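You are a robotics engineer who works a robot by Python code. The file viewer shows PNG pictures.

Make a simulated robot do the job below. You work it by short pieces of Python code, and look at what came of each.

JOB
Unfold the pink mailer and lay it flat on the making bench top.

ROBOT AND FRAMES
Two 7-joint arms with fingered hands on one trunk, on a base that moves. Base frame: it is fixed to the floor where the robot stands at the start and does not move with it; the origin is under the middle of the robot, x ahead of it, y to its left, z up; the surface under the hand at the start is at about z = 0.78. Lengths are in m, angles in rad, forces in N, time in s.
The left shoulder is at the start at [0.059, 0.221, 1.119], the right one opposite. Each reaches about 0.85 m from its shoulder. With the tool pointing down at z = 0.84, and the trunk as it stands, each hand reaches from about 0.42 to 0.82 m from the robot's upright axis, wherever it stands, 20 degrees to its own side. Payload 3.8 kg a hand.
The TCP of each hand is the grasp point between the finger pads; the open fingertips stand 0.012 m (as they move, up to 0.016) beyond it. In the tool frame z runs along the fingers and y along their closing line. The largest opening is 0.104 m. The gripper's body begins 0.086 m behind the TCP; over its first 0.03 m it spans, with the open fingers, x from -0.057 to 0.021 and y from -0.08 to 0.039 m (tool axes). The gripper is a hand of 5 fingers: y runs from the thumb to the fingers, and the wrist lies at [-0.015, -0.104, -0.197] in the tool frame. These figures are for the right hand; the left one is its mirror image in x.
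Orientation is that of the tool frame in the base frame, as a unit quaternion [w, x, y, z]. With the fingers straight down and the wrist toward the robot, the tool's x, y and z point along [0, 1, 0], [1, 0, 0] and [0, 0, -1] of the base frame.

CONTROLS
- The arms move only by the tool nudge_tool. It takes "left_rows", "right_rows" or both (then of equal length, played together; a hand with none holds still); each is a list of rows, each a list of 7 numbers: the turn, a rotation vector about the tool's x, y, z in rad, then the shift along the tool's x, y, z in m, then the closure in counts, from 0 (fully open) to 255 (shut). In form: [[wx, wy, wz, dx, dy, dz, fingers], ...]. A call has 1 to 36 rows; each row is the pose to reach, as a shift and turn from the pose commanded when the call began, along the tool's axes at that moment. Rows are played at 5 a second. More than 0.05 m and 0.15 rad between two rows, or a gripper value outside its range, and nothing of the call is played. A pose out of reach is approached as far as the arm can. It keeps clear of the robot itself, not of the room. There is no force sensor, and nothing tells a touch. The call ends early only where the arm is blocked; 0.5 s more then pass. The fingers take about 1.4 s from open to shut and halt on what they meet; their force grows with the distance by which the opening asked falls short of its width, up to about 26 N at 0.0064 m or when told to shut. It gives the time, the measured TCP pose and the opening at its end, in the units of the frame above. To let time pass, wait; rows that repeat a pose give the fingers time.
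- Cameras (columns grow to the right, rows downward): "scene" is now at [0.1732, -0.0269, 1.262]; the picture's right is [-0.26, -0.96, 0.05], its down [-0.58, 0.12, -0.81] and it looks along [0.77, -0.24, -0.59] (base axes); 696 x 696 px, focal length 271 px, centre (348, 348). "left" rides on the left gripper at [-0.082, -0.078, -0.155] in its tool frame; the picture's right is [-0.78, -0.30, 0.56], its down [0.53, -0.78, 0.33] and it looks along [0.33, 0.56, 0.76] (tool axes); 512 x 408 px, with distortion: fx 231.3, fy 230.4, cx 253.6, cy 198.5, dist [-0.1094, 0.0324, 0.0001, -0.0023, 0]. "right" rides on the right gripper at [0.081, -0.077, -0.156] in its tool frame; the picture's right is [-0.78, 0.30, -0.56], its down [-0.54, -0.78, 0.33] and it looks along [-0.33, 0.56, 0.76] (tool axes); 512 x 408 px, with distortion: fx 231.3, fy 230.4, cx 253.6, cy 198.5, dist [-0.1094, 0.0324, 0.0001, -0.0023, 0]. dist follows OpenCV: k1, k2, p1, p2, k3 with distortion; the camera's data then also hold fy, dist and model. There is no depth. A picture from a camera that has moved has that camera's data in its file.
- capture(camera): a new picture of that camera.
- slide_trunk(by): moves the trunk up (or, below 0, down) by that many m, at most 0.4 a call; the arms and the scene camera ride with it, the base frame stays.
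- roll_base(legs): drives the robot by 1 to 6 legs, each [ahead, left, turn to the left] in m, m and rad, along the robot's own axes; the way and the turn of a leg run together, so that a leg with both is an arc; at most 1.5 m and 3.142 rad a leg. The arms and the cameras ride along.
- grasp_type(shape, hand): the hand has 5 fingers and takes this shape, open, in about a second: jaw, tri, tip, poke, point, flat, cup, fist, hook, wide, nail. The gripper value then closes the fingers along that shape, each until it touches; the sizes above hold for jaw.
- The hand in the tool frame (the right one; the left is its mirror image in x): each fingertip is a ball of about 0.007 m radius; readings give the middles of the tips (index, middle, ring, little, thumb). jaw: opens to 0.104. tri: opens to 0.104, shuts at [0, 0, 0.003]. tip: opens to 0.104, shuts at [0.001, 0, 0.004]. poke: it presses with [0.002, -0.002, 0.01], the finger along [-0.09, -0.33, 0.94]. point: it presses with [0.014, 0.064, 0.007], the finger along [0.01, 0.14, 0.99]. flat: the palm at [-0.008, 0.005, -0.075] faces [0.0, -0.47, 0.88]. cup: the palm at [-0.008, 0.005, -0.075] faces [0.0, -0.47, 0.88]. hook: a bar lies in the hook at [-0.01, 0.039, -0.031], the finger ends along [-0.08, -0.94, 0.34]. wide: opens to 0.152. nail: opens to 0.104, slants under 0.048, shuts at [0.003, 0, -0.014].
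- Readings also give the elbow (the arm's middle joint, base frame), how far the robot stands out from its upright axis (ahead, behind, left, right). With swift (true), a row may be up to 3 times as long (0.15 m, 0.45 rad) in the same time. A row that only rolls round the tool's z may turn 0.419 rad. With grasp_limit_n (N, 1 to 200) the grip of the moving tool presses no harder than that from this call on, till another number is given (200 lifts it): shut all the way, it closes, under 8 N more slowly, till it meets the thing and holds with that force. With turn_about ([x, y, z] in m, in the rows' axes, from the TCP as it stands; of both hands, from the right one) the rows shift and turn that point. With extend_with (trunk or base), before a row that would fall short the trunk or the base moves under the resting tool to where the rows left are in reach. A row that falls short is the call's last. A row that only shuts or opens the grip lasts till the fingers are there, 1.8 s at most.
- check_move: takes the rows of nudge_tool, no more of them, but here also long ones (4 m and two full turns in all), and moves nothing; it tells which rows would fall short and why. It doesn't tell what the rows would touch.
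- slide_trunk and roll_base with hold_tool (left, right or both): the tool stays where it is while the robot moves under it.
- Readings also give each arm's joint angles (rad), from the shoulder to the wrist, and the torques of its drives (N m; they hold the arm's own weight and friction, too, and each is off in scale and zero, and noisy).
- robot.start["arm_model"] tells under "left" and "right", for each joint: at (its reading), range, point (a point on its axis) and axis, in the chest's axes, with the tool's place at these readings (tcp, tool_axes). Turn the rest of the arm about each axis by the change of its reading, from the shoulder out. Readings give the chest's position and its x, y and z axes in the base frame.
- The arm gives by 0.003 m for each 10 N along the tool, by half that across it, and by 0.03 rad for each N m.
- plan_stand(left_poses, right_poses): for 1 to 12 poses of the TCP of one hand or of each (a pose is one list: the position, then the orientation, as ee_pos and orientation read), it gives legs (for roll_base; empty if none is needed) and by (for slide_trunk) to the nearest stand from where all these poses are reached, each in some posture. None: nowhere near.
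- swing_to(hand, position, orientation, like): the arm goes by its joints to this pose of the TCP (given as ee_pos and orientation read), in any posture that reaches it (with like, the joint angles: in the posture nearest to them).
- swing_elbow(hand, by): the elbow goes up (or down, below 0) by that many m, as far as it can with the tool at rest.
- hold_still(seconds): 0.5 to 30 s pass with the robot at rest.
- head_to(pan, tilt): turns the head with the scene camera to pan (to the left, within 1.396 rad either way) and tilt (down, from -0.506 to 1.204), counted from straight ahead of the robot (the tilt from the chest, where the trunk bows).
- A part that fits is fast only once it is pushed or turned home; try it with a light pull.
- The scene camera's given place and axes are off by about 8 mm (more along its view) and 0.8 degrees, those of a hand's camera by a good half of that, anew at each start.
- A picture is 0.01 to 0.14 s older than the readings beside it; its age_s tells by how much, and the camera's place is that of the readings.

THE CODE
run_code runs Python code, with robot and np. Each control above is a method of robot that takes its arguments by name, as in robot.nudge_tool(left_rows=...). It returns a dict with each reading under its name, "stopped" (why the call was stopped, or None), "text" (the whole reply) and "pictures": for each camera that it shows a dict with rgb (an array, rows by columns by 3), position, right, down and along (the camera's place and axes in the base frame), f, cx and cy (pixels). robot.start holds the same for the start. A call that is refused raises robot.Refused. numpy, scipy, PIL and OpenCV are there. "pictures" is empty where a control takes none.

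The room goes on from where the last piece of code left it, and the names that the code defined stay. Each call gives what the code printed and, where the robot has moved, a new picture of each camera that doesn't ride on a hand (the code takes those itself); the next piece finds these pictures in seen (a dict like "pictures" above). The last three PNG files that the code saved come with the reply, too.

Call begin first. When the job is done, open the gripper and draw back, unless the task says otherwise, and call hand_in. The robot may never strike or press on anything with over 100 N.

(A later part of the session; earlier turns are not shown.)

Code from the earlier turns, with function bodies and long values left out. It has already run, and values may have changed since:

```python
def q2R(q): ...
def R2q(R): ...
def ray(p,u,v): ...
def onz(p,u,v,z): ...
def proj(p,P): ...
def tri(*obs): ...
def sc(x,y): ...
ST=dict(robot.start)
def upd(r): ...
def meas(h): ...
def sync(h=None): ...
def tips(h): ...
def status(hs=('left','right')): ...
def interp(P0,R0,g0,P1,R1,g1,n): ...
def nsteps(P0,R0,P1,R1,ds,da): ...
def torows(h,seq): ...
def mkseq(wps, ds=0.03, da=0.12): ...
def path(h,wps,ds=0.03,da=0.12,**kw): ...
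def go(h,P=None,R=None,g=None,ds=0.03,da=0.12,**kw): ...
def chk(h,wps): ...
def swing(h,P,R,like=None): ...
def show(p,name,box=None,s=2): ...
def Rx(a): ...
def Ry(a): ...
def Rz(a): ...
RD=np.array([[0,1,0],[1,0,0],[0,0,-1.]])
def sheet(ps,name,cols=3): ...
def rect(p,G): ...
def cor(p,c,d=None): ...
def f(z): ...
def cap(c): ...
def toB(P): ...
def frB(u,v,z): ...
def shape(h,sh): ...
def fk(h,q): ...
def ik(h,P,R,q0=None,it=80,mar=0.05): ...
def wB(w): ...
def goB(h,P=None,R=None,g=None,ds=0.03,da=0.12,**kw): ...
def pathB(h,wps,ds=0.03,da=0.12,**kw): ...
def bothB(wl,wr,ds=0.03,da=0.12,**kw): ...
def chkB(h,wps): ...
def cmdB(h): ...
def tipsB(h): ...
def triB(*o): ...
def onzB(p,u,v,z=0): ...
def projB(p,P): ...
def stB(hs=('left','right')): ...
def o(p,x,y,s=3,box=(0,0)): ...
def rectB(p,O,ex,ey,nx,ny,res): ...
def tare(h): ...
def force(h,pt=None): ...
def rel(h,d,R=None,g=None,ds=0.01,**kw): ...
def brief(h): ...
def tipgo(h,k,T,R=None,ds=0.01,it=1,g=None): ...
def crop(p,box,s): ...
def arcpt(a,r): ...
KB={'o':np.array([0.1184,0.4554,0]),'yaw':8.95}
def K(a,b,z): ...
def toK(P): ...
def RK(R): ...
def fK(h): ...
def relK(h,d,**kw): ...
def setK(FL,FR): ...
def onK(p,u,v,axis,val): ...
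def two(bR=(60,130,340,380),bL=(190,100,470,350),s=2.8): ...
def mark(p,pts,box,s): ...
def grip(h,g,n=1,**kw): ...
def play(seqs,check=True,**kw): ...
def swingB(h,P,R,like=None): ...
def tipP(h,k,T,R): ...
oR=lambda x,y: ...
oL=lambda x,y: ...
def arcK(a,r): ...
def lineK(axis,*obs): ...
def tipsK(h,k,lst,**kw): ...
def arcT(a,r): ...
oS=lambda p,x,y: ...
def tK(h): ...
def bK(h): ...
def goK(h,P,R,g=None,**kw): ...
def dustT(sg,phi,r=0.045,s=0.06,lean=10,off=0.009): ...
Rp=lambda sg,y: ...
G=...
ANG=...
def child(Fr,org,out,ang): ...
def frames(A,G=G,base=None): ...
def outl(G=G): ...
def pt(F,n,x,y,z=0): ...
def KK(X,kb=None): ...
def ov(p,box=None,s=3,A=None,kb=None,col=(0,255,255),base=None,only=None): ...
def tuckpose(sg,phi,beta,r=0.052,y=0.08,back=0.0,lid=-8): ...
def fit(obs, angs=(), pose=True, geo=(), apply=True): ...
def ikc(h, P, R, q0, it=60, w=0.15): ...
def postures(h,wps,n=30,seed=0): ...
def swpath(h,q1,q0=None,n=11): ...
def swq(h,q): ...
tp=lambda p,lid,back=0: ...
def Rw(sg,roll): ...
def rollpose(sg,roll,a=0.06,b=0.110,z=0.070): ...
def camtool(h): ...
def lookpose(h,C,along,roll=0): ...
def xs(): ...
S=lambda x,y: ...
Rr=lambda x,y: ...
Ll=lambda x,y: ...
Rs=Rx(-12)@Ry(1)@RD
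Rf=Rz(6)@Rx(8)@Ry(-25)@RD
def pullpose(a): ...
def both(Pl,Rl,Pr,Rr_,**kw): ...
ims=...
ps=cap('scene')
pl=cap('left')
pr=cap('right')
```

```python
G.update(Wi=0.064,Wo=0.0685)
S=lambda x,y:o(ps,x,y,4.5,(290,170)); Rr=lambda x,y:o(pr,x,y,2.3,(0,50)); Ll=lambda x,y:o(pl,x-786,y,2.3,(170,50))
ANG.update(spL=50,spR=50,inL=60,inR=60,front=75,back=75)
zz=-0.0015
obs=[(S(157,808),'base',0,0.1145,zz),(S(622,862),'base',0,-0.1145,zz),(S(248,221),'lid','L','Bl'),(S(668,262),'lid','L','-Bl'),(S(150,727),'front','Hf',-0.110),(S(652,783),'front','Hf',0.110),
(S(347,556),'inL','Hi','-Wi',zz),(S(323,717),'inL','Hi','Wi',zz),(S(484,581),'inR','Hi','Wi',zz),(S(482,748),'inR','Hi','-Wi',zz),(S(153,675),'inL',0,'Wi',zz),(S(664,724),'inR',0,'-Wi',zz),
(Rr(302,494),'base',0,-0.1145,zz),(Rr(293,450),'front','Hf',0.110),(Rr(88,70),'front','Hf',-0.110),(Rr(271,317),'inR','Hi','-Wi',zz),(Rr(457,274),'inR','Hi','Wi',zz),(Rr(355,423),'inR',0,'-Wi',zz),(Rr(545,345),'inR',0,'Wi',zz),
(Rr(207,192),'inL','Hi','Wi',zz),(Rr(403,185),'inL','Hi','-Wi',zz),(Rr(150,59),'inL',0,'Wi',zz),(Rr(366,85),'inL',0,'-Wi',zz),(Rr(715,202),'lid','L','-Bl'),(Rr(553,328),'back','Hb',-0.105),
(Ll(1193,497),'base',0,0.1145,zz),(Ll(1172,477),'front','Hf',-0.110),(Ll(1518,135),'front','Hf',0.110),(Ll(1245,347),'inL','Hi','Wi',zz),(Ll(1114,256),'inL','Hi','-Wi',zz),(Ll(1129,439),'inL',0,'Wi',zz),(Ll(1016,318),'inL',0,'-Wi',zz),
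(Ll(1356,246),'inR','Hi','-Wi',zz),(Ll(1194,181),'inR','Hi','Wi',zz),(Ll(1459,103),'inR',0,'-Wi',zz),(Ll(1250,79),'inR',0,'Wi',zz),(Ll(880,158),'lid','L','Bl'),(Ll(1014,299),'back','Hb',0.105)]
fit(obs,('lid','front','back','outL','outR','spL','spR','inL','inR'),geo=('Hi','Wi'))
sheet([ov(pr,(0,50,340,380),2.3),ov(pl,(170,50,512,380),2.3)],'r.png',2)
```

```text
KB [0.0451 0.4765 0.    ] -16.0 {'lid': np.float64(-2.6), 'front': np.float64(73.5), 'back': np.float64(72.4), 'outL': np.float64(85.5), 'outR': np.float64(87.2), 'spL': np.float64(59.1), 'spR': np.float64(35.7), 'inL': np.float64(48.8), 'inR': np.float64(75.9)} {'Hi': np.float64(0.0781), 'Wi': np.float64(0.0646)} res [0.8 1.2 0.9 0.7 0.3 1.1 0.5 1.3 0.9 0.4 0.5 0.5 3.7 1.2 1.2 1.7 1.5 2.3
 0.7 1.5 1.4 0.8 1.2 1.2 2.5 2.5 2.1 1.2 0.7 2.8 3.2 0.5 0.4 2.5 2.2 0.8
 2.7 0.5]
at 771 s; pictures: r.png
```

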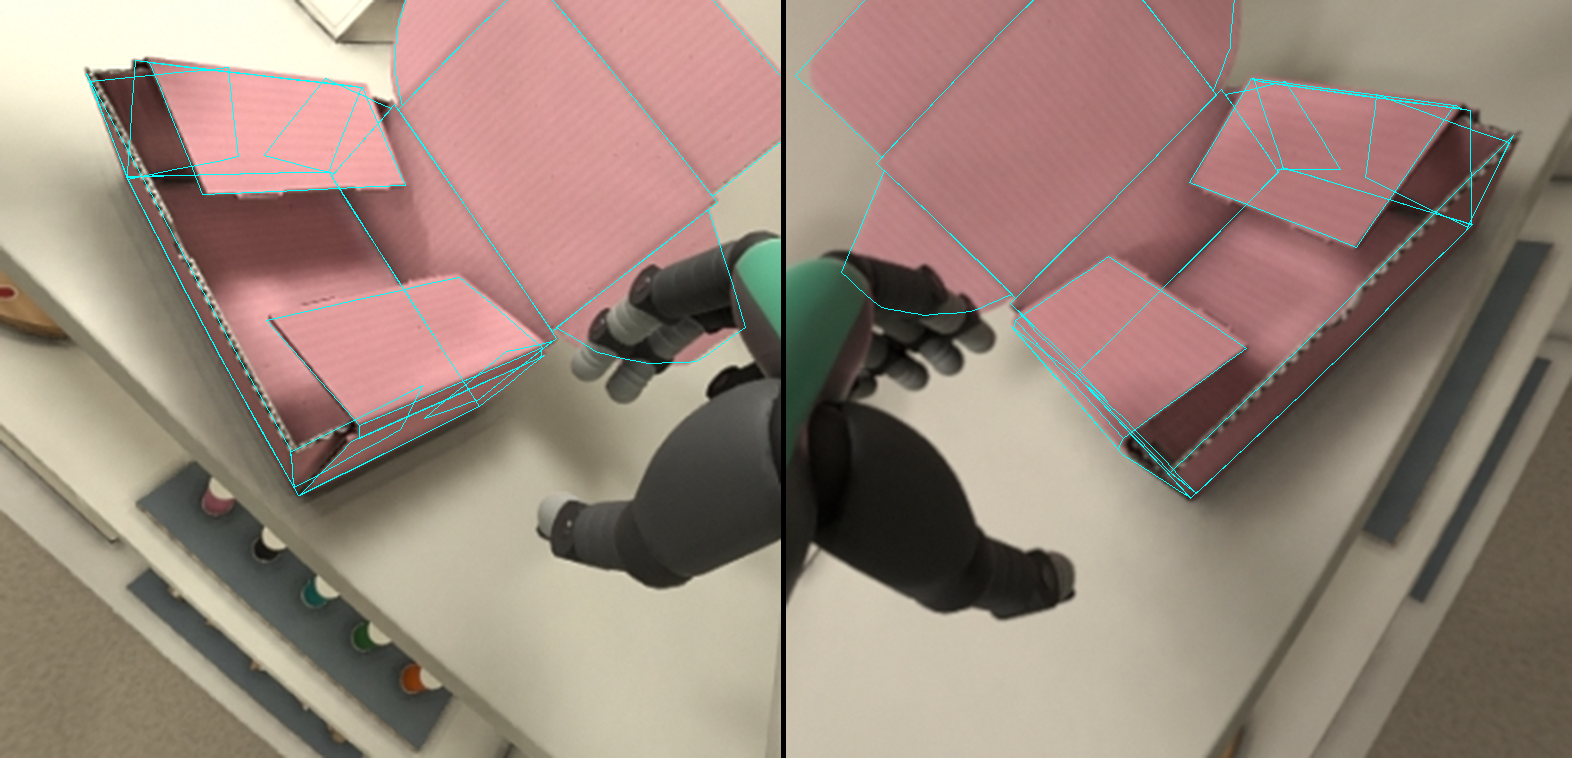

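```python
ANG.update(spL=45,inL=63,spR=45,inR=66)
def ppose(panel,x,y,ydir,beta,side,back=0.0,A=None,base=None,dy=0.0):
    # ydir=+1: fingers on the inner face, thumb outside; beta=90: from the free edge; side: the panel y-side the hand comes from
    F=frames(A or ANG,G,base); P,R=F[panel]; b=np.radians(beta)
    yt=ydir*R[:,2]; zt=-side*np.cos(b)*R[:,1]-np.sin(b)*R[:,0]; Rt=np.c_[np.cross(yt,zt),yt,zt]
    return pt(F,panel,x,y)-back*zt+dy*yt,Rt
shape('left','tri'); grip('left',190)
fp=lambda back=0,A=None: ppose('front',0.064,-0.024,1,72,-1,back,A,dy=0.002)
goK('left',*fp(0.05)); bK('left')
pl=cap('left'); a1=ov(pl,(170,80,512,400),2.3)
goK('left',*fp(),ds=0.012); grip('left',255,1,grasp_limit_n=15); bK('left'); print(ST['left_fingertips'])
pl=cap('left'); sheet([a1,ov(pl,(170,80,512,400),2.3)],'r.png',2)
```

```text
tri 0.1015 [[-0.0077, 0.0582, 0.0031], [0.0092, 0.0579, 0.0043], [0.0254, -0.007, -0.0509], [0.0371, -0.0087, -0.0575], [0.0, -0.059, 0.0017]]
l cmdK [-0.0282  0.0395  0.109 ] idx [-0.0117  0.0299  0.1164] th [-0.0517  0.0392  0.103 ] F [ 1.1  0.2 -2. ] q [ 1.04  0.38 -1.04  1.9   0.39 -1.15  1.03]
l cmdK [-0.0147  0.024   0.0634] idx [-0.0103  0.0149  0.0634] th [-0.0204  0.0239  0.0578] F [ 0.6 -0.2 -1.1] q [ 0.99  0.32 -1.09  1.77  0.3  -1.04  1.04]
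[[-0.0088, 0.0051, 0.0036], [0.0094, 0.0049, 0.0033], [0.0248, -0.0079, -0.06], [0.0357, -0.0079, -0.0671], [0.0005, -0.0062, 0.0033]]
at 779 s; pictures: scene, r.png
```

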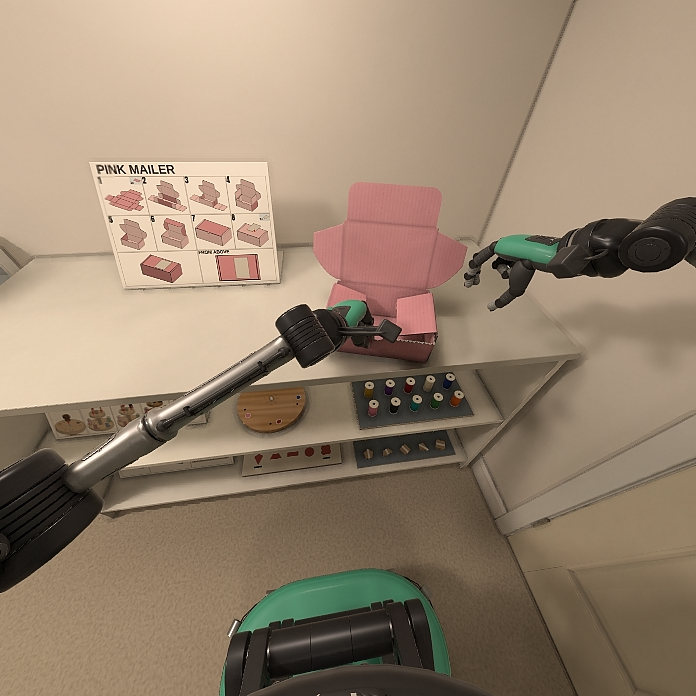

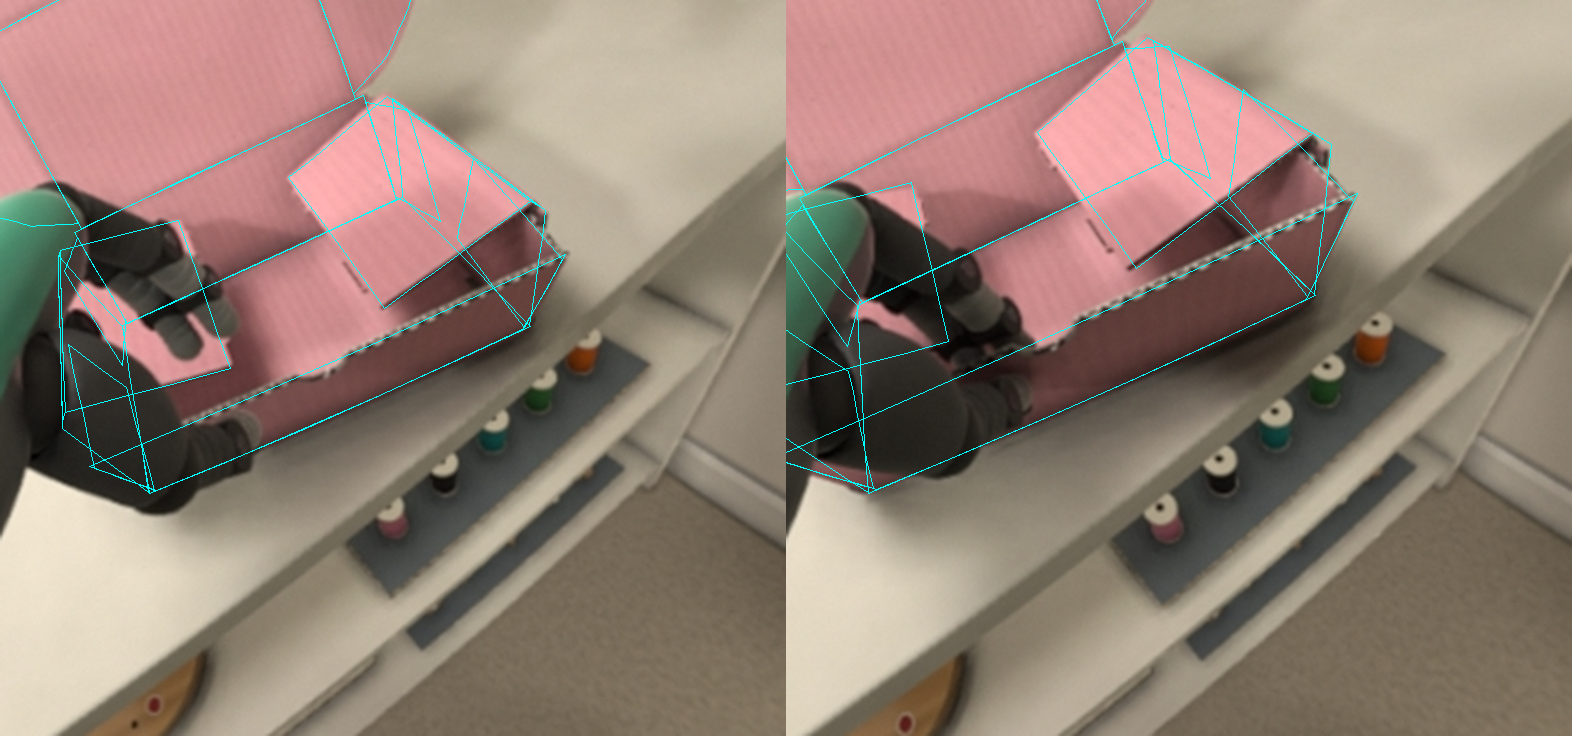

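```python
def movebox(hs,o_new,yaw_new,n=None,**kw):
    o0,y0=KB['o'].copy(),KB['yaw']; o1=np.array([o_new[0],o_new[1],0.]); n=n or max(3,int(abs(yaw_new-y0)/6)+1)
    W={}
    for h in hs:
        P,R=cmdB(h); Pk=toK(P); Rk=Rz(-y0)@R
        W[h]=[(o0+(o1-o0)*t+Rz(y0+(yaw_new-y0)*t)@Pk,Rz(y0+(yaw_new-y0)*t)@Rk) for t in np.linspace(0,1,n+1)[1:]]
    kw.setdefault('ds',0.012); kw.setdefault('da',0.05)
    if len(hs)==1: pathB(hs[0],W[hs[0]],**kw)
    else: bothB(W['left'],W['right'],**kw)
    KB.update(o=o1,yaw=yaw_new)
rel('right',(0,0,0.03))
relK('left',(0,0,0.001))
movebox(['left'],(0.012,0.59),0.0); bK('left')
grip('right',0)
goK('right',(0.07,-0.10,0.16),Rw(-1,-10)); bK('right')
ps=cap('scene'); pl=cap('left'); pr=cap('right')
sheet([ov(pr,(60,80,400,408),2.3),ov(pl,(170,60,512,390),2.3)],'r.png',2); show(ov(ps,(230,170,450,390),4),'s.png',None,1)
```

```text
l cmdK [-0.0147  0.024   0.0644] idx [-0.0082  0.0156  0.0642] th [-0.0195  0.0235  0.0585] F [-1.   2.2 -2. ] q [ 0.81  0.58 -1.01  2.15  0.11 -1.26  1.28]
r cmdK [ 0.07 -0.1   0.16] idx [ 0.0599 -0.0489  0.1466] th [ 0.0698 -0.1593  0.1686] F [-1.7  4.7  8.4] q [ 1.52  0.5  -0.99  1.18  1.57 -1.64 -0.94]
at 788 s; pictures: scene, r.png, s.png
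```

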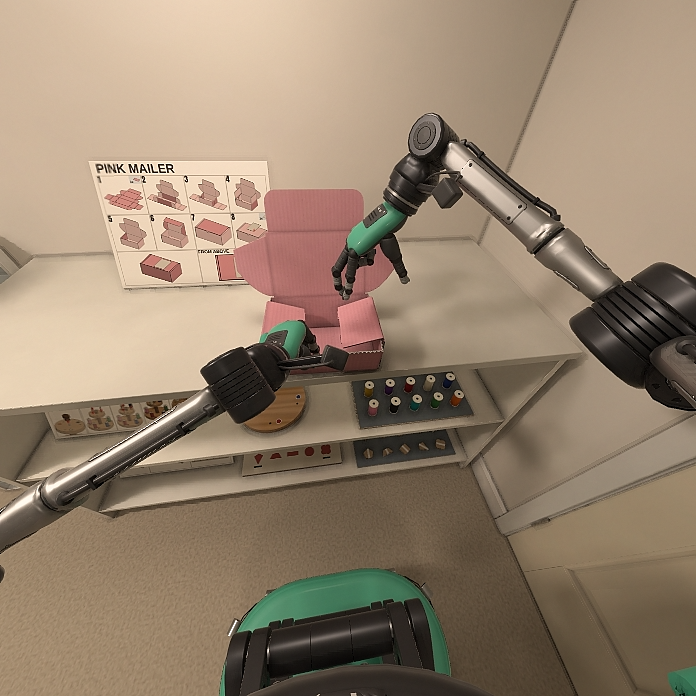

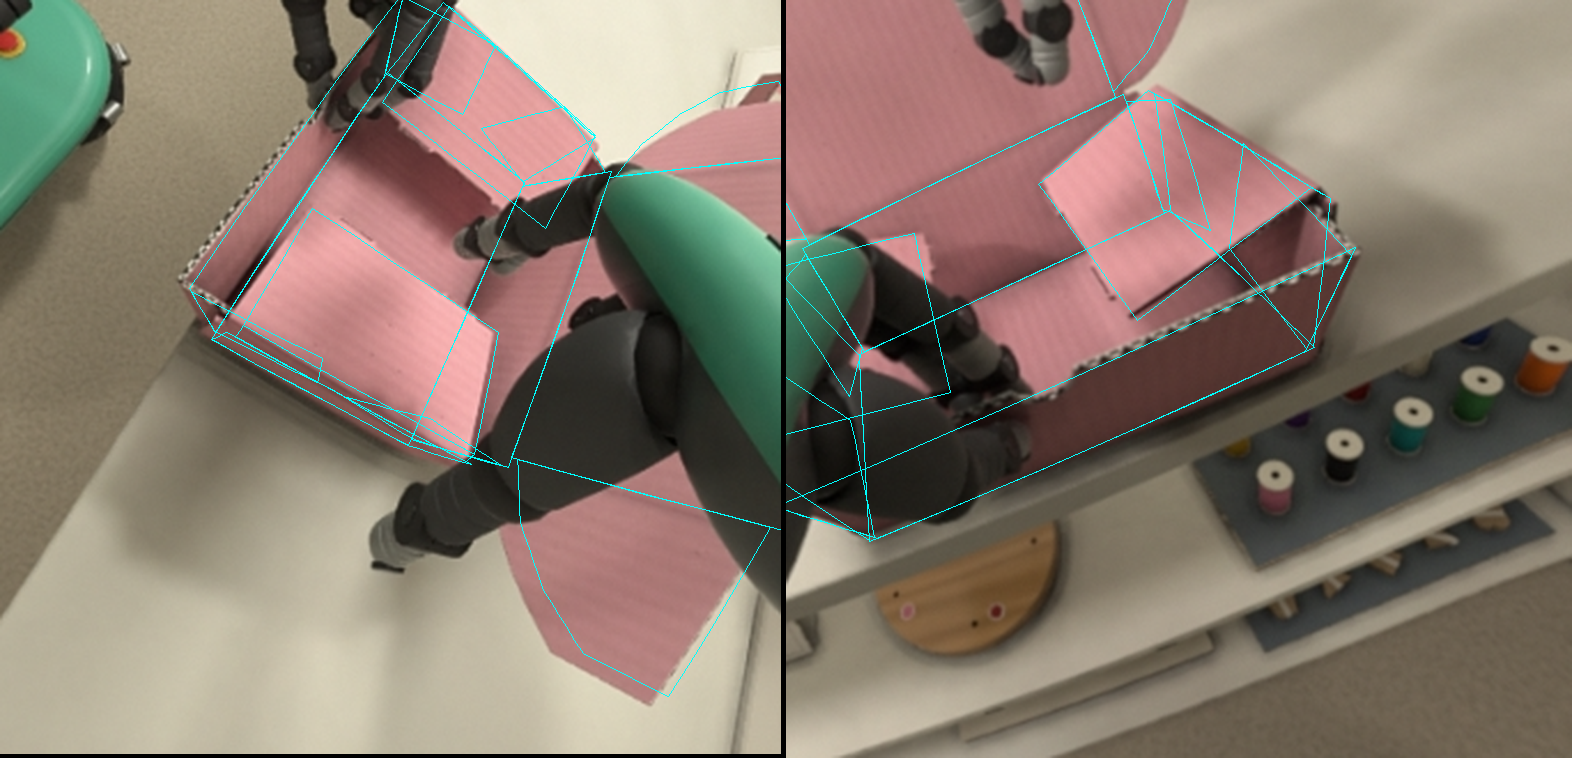

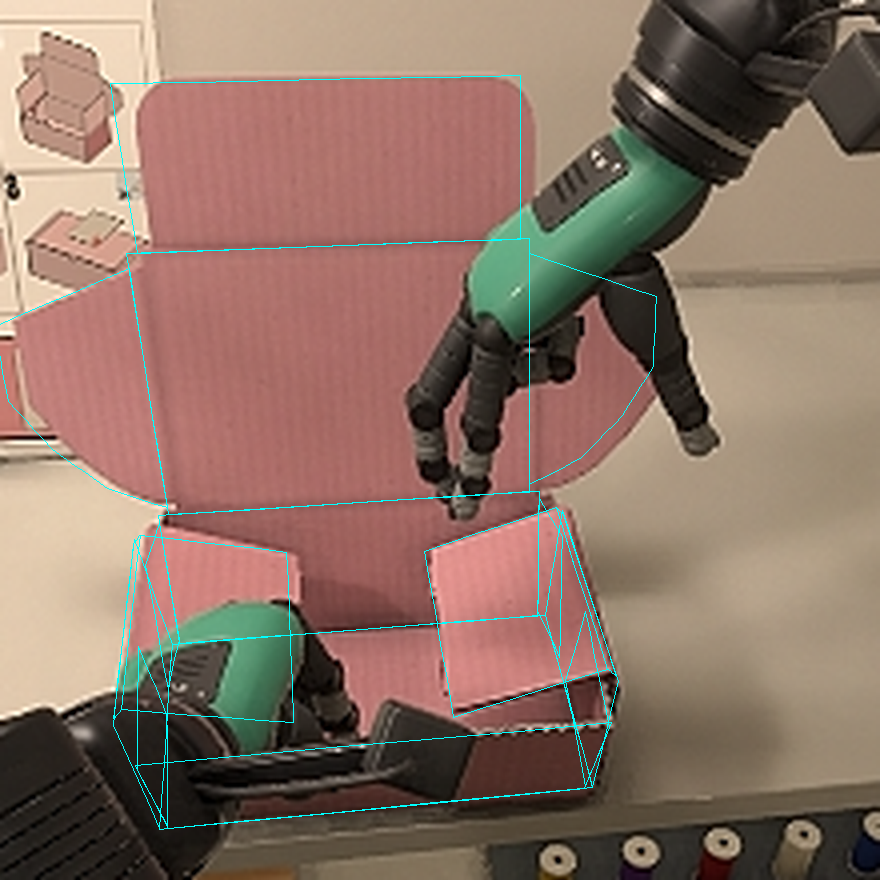

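```python
S=lambda x,y:o(ps,x,y,4,(230,170)); Rr=lambda x,y:o(pr,x,y,2.3,(60,80)); Ll=lambda x,y:o(pl,x-786,y,2.3,(170,60))
fit([(S(597,797),'base',0,-0.1145,zz),(S(140,252),'lid','L','Bl'),(S(426,552),'inR','Hi','Wi',zz),(S(452,712),'inR','Hi','-Wi',zz),(S(614,670),'inR',0,'-Wi',zz),(S(560,507),'inR',0,'Wi',zz),
(Rr(183,279),'front','Hf',0.110),(Rr(196,323),'base',0,-0.1145,zz),(Rr(305,197),'inR','Hi','-Wi',zz),(Rr(496,332),'inR','Hi','Wi',zz),(Rr(651,706),'dustR','D',0.103),
(Ll(1358,249),'front','Hf',0.110),(Ll(1317,350),'base',0,-0.1145,zz),(Ll(1041,180),'inR','Hi','Wi',zz),(Ll(1130,315),'inR','Hi','-Wi',zz),(Ll(1152,87),'inR',0,'Wi',zz)],('front','inR','outR','back'))
print(pt(frames(ANG),'inR',0.078,0))
tare('left'); relK('left',(0.001,0,-0.005)); bK('left')
tipsK('right',0,[((0.06,-0.022,0.11),Rw(-1,-18)),((0.06,-0.022,0.045),Rw(-1,-18)),((0.06,-0.045,0.043),Rw(-1,-18))],ds=0.015); bK('right')
pl=cap('left'); a1=crop(pl,(200,30,512,330),2.5)
tipsK('right',0,[((0.06,-0.052,0.06),Rw(-1,-18)),((0.06,-0.068,0.085),Rw(-1,-15))],ds=0.01); bK('right')
pl=cap('left'); sheet([a1,crop(pl,(200,30,512,330),2.5)],'r.png',2)
```

```text
KB [0.0109 0.592  0.    ] -1.9 {'front': np.float64(75.0), 'inR': np.float64(64.2), 'outR': np.float64(86.9), 'back': np.float64(73.6)} {} res [0.8 1.  1.1 1.1 2.1 1.  1.8 4.9 4.  1.2 0.3 1.4 4.5 0.6 2.  1.9]
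[ 0.0705 -0.0377  0.0645]
l cmdK [-0.0134  0.0215  0.0594] idx [-0.009   0.0131  0.063 ] th [-0.0198  0.0216  0.0578] F [ 1.  -0.7 -3.4] q [ 0.8   0.59 -1.01  2.14  0.1  -1.25  1.28]
r cmdK [ 0.0686 -0.0953  0.0641] idx [ 0.0578 -0.0375  0.0428] th [ 0.0683 -0.1513  0.0788] F [-0.9  0.8  8.6] q [ 1.4   0.47 -1.1   1.21  1.43 -1.52 -0.9 ]
r cmdK [ 0.0692 -0.1265  0.1026] idx [ 0.0594 -0.0748  0.0841] th [ 0.0692 -0.1838  0.1153] F [-2.7  3.4  9.8] q [ 1.44  0.56 -1.06  1.24  1.51 -1.56 -0.94]
at 792 s; pictures: scene, r.png
```

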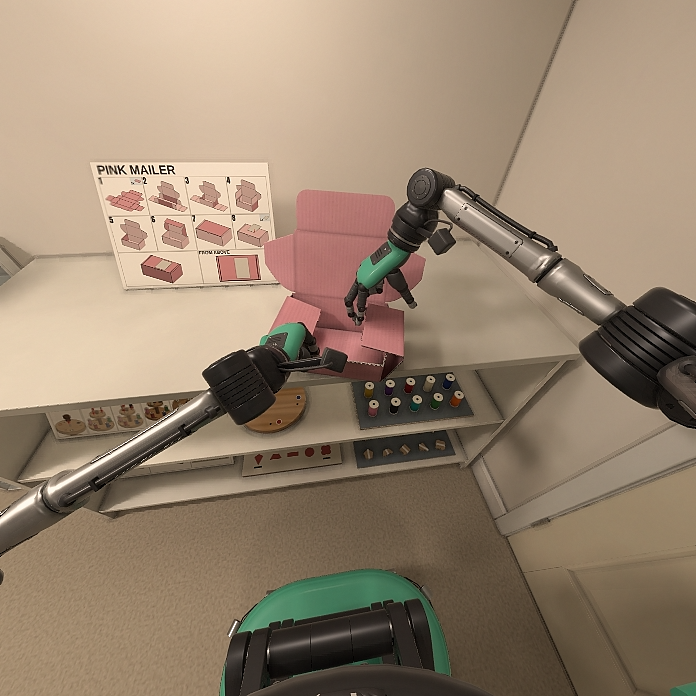

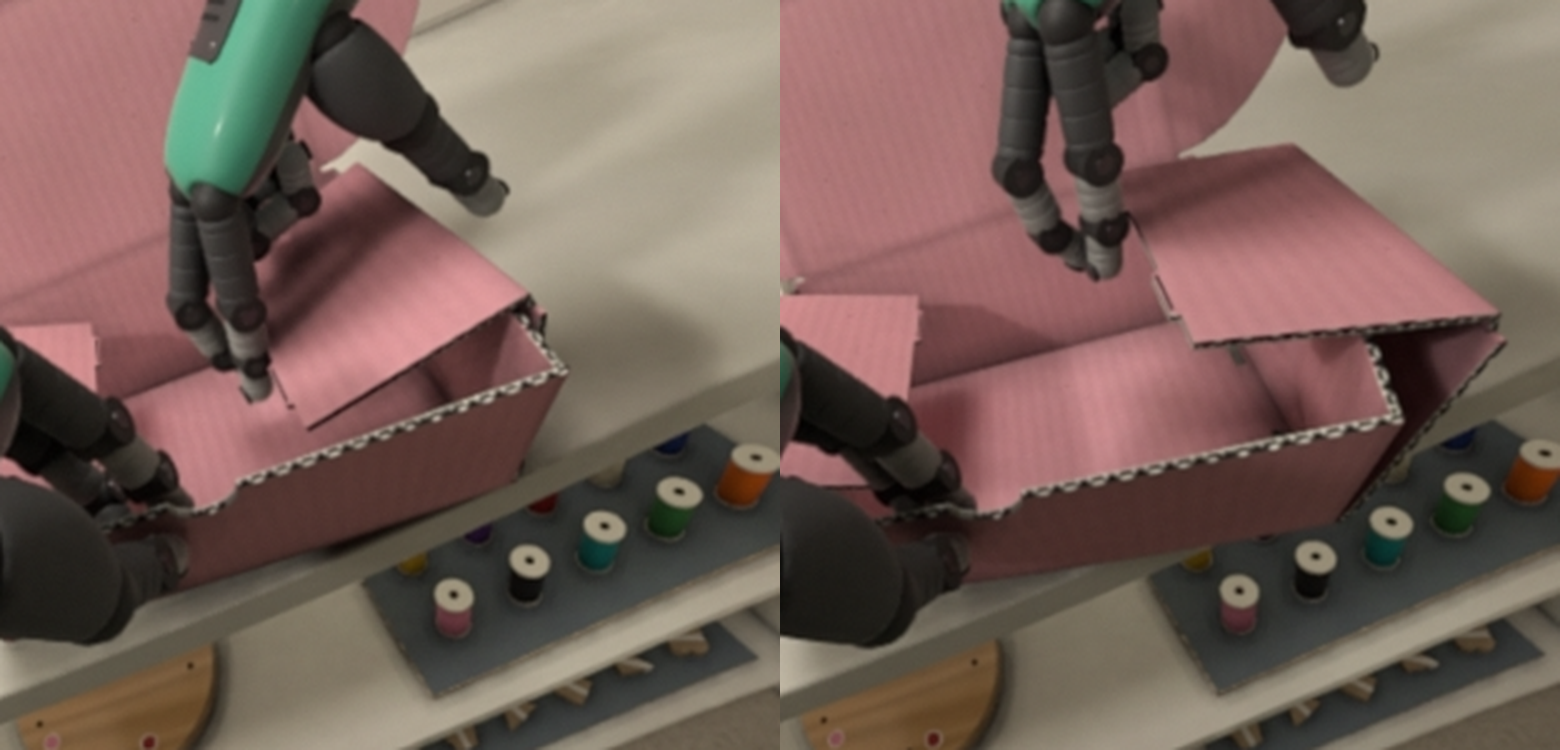

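```python
ps=cap('scene'); pl=cap('left'); pr=cap('right'); print(ST['right_fingertips'],ST['left_fingertips']); bK('left')
sheet([crop(pr,(60,80,400,408),2.3),crop(pl,(170,60,512,390),2.3)],'r.png',2); show(crop(ps,(230,170,450,390),4),'s.png',None,1)
```

```text
[[0.0088, 0.0551, 0.0043], [-0.009, 0.0577, 0.0039], [-0.0245, -0.0067, -0.055], [-0.036, -0.009, -0.0616], [-0.001, -0.0583, 0.0025]] [[-0.0093, 0.0039, 0.0024], [0.0049, 0.0068, 0.0044], [0.0254, -0.0044, -0.0652], [0.0373, -0.0048, -0.0698], [0.0008, -0.0077, 0.0021]]
l cmdK [-0.0134  0.0215  0.0594] idx [-0.0104  0.0136  0.0623] th [-0.021   0.023   0.0563] F [ 0.1 -1.1 -1.6] q [ 0.8   0.59 -1.01  2.14  0.1  -1.25  1.29]
at 792 s; pictures: r.png, s.png
```

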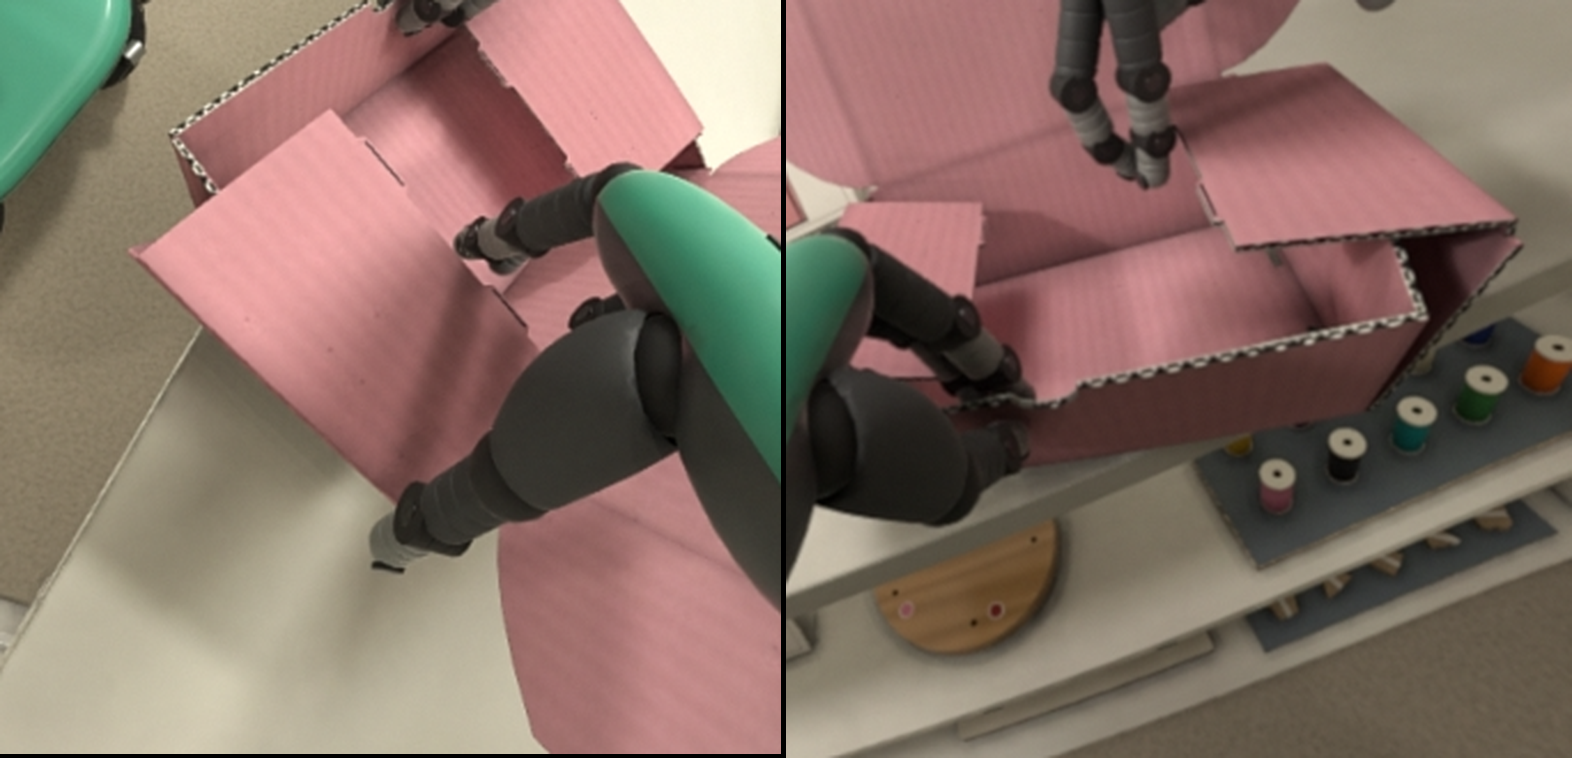

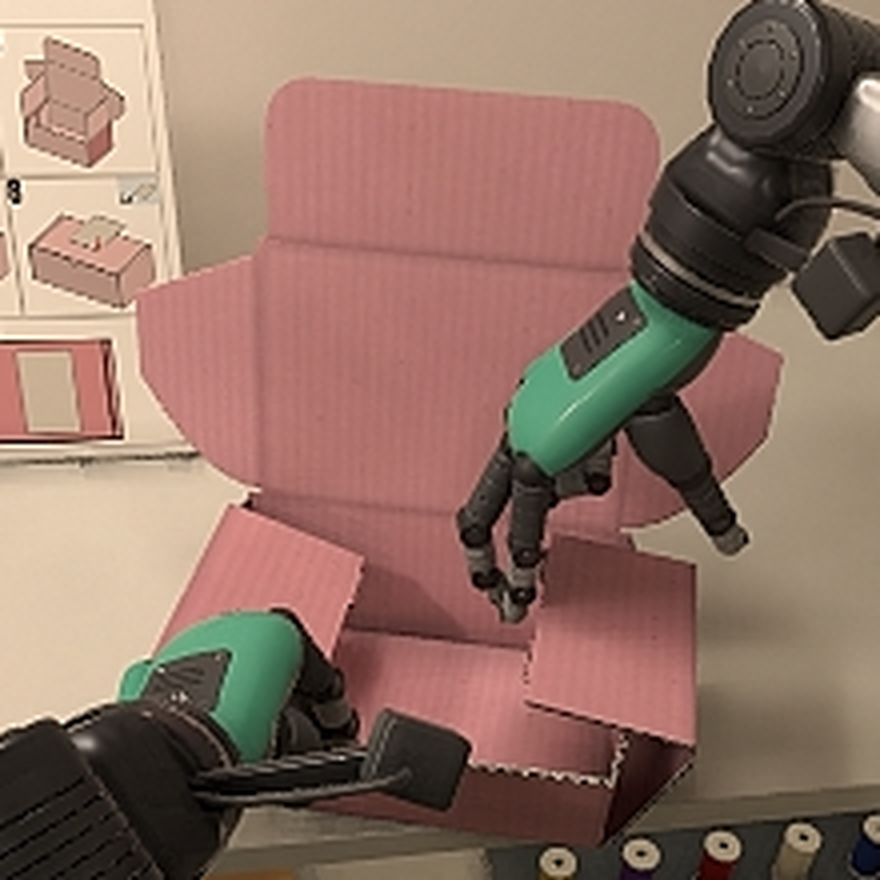

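```python
S=lambda x,y:o(ps,x,y,4,(230,170)); Rr=lambda x,y:o(pr,x,y,2.3,(60,80)); Ll=lambda x,y:o(pl,x-786,y,2.3,(170,60))
ANG.update(outR=68,inR=60)
fit([(S(606,845),'base',0,-0.1145,zz),(S(263,237),'lid','L','Bl'),(S(547,531),'inR','Hi','Wi',zz),(S(527,703),'inR','Hi','-Wi',zz),(S(695,742),'inR',0,'-Wi',zz),(S(695,566),'inR',0,'Wi',zz),(S(614,783),'front','Hf',0.110),(S(780,355),'dustR','D',0.103),(S(362,558),'inL','Hi','-Wi',zz),(S(233,506),'inL',0,'-Wi',zz),
(Rr(172,133),'front','Hf',0.110),(Rr(331,110),'inR','Hi','-Wi',zz),(Rr(141,250),'inR',0,'-Wi',zz),(Rr(701,128),'inL',0,'-Wi',zz),
(Ll(1425,318),'front','Hf',0.110),(Ll(1373,412),'base',0,-0.1145,zz),(Ll(1236,246),'inR','Hi','-Wi',zz),(Ll(1328,64),'inR',0,'Wi',zz),(Ll(1515,220),'inR',0,'-Wi',zz),(Ll(983,203),'inL','Hi','-Wi',zz)],('front','inR','outR','back','inL','outL'))
pathB('right',[(cmdB('right')[0]+np.array([0,0.008,0.02]),None),(cmdB('right')[0]+np.array([-0.01,0.0,0.08]),None),(np.array([0.02,0.37,0.19]),Rz(30)@Ry(-20)@RD)])
relK('left',(0,0,0.005))
Pl,Rl=cmdB('left'); y0=KB['yaw']
# turn the hand on by the lag, then the box with it
movebox(['left'],(0.012,0.59),0.0)
ps=cap('scene'); pl=cap('left'); pr=cap('right')
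sheet([ov(pr,(0,50,340,380),2.3),ov(pl,(170,60,512,390),2.3)],'r.png',2); show(ov(ps,(230,170,450,390),4),'s.png',None,1)
```

```text
KB [0.0072 0.5906 0.    ] -16.9 {'front': np.float64(73.6), 'inR': np.float64(60.0), 'outR': np.float64(64.6), 'back': np.float64(70.4), 'inL': np.float64(66.5), 'outL': np.float64(87.3)} {} res [2.2 0.7 1.8 0.7 1.9 0.9 1.8 0.8 0.4 0.6 0.6 2.1 3.6 0.9 0.5 0.7 1.9 0.9
 2.3 0.1]
at 798 s; pictures: scene, r.png, s.png
```

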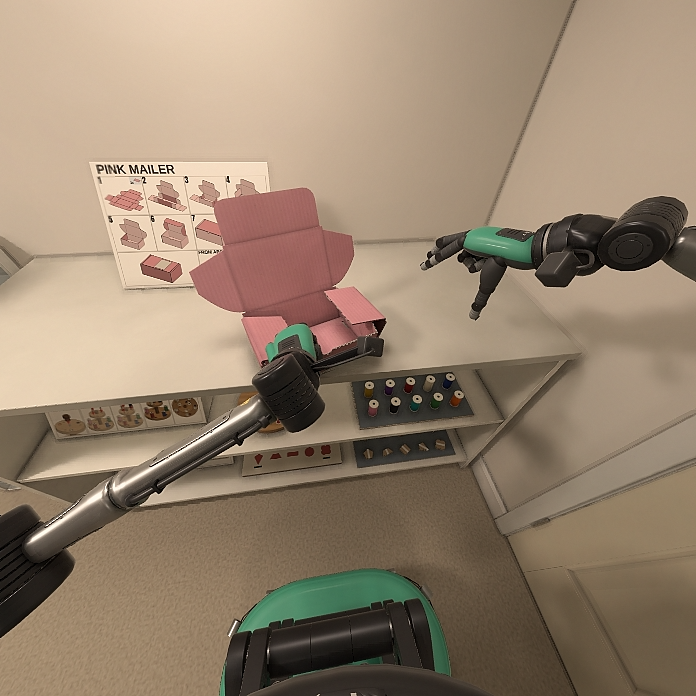

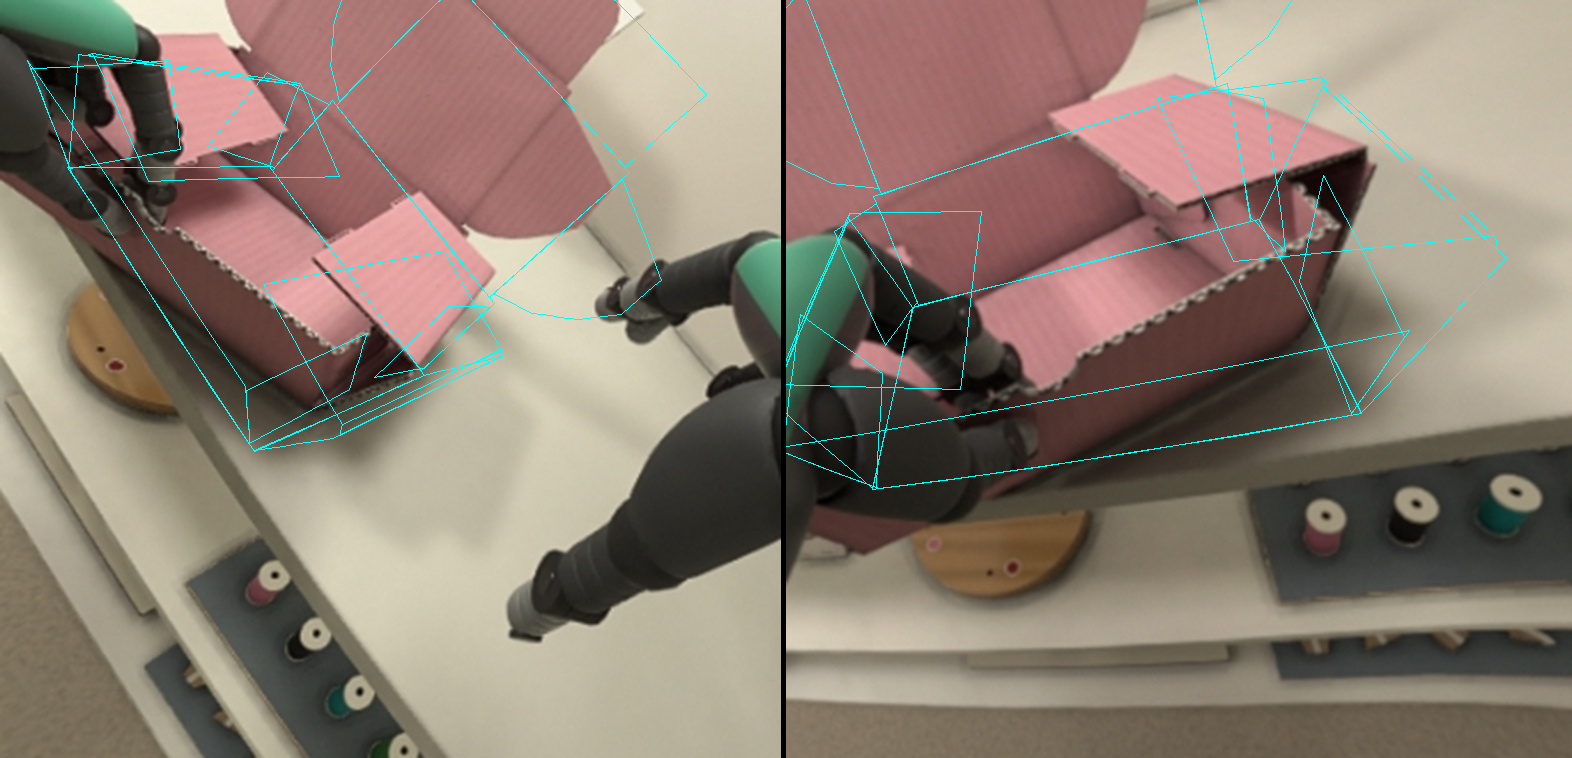

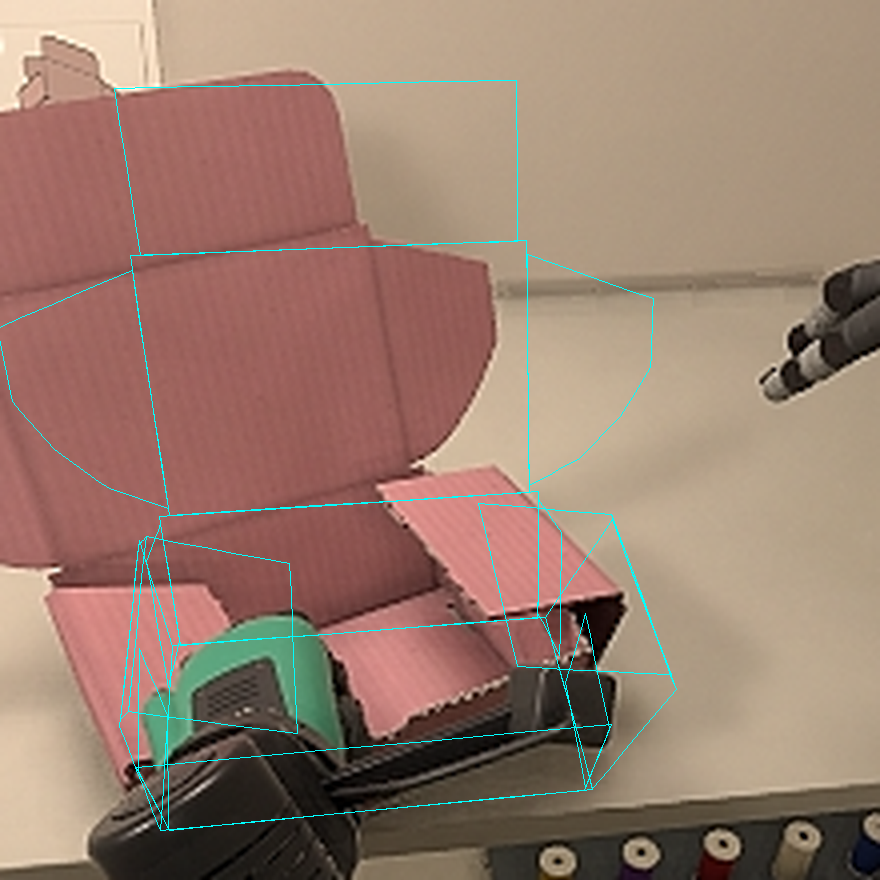

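```python
S=lambda x,y:o(ps,x,y,4,(230,170)); Rr=lambda x,y:o(pr,x,y,2.3,(0,50)); Ll=lambda x,y:o(pl,x-786,y,2.3,(170,60))
KB['yaw']=15
fit([(S(367,224),'lid','L','-Bl'),(S(377,484),'inR','Hi','Wi',zz),(S(490,615),'inR','Hi','-Wi',zz),(S(623,590),'inR',0,'-Wi',zz),(S(495,466),'inR',0,'Wi',zz),(S(488,264),'dustR','D',0.103),(S(48,590),'inL',0,'-Wi',zz),(S(207,586),'inL','Hi','-Wi',zz),
(Rr(338,353),'front','Hf',0.110),(Rr(317,405),'base',0,-0.1145,zz),(Rr(315,258),'inR','Hi','-Wi',zz),(Rr(420,368),'inR',0,'-Wi',zz),(Rr(494,272),'inR',0,'Wi',zz),(Rr(288,130),'inL','Hi','-Wi',zz),
(Ll(1340,225),'front','Hf',0.110),(Ll(1179,206),'inR','Hi','-Wi',zz),(Ll(1175,74),'inR',0,'Wi',zz),(Ll(1367,146),'inR',0,'-Wi',zz),(Ll(1049,116),'inR','Hi','Wi',zz)],('front','inR','outR','back'))
movebox(['left'],(0.012,0.59),-1.0)
ps=cap('scene'); pl=cap('left'); pr=cap('right')
sheet([ov(pr,(0,50,340,380),2.3),ov(pl,(170,60,512,390),2.3)],'r.png',2)
```

```text
KB [0.0198 0.591  0.    ] 21.5 {'front': np.float64(74.1), 'inR': np.float64(60.4), 'outR': np.float64(64.0), 'back': np.float64(73.9)} {} res [0.3 0.5 1.3 1.4 0.3 1.1 1.7 1.1 0.9 2.8 2.  1.2 0.7 0.7 1.3 3.8 0.7 2.9
 2. ]
at 800 s; pictures: scene, r.png
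```

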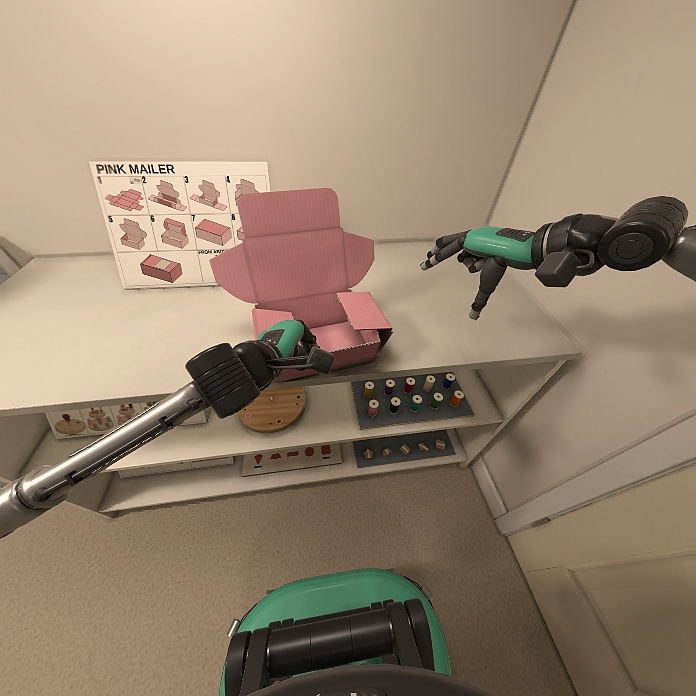

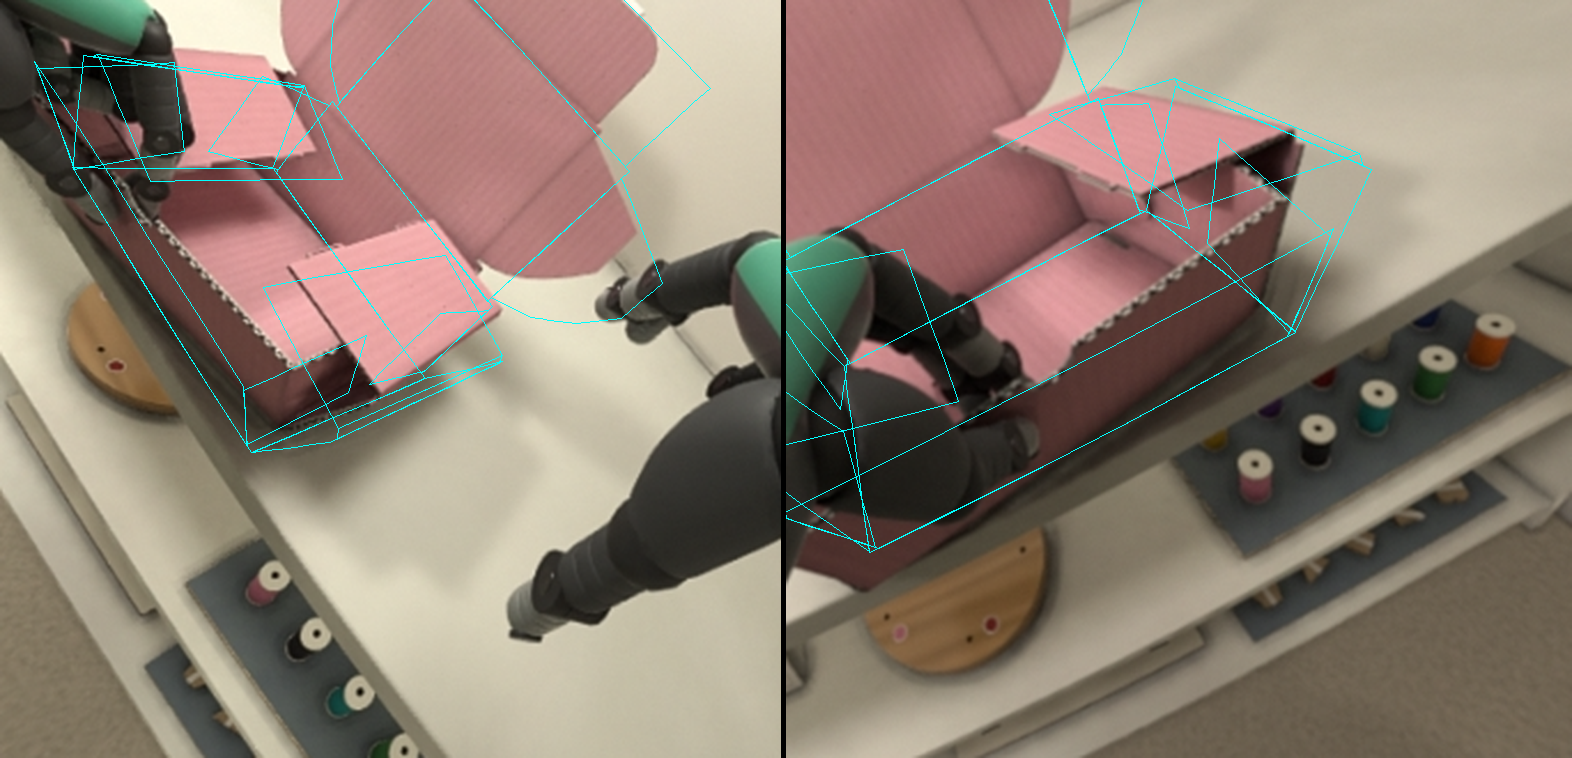

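```python
KB['yaw']=10; KB['o']=np.array([0.016,0.59,0])
movebox(['left'],(0.010,0.59),0.0)
grip('left',200,1)
P,R=cmdB('left'); goB('left',P-0.05*R[:,2],R,ds=0.015)
goK('left',(0.0,0.08,0.17),Rz(-20)@Rx(-5)@Ry(-10)@RD)
ps=cap('scene'); pl=cap('left'); pr=cap('right')
sheet([ov(pr,(0,50,340,380),2.3),ov(pl,(170,60,512,390),2.3)],'r.png',2)
```

```text
at 806 s; pictures: scene, r.png
```

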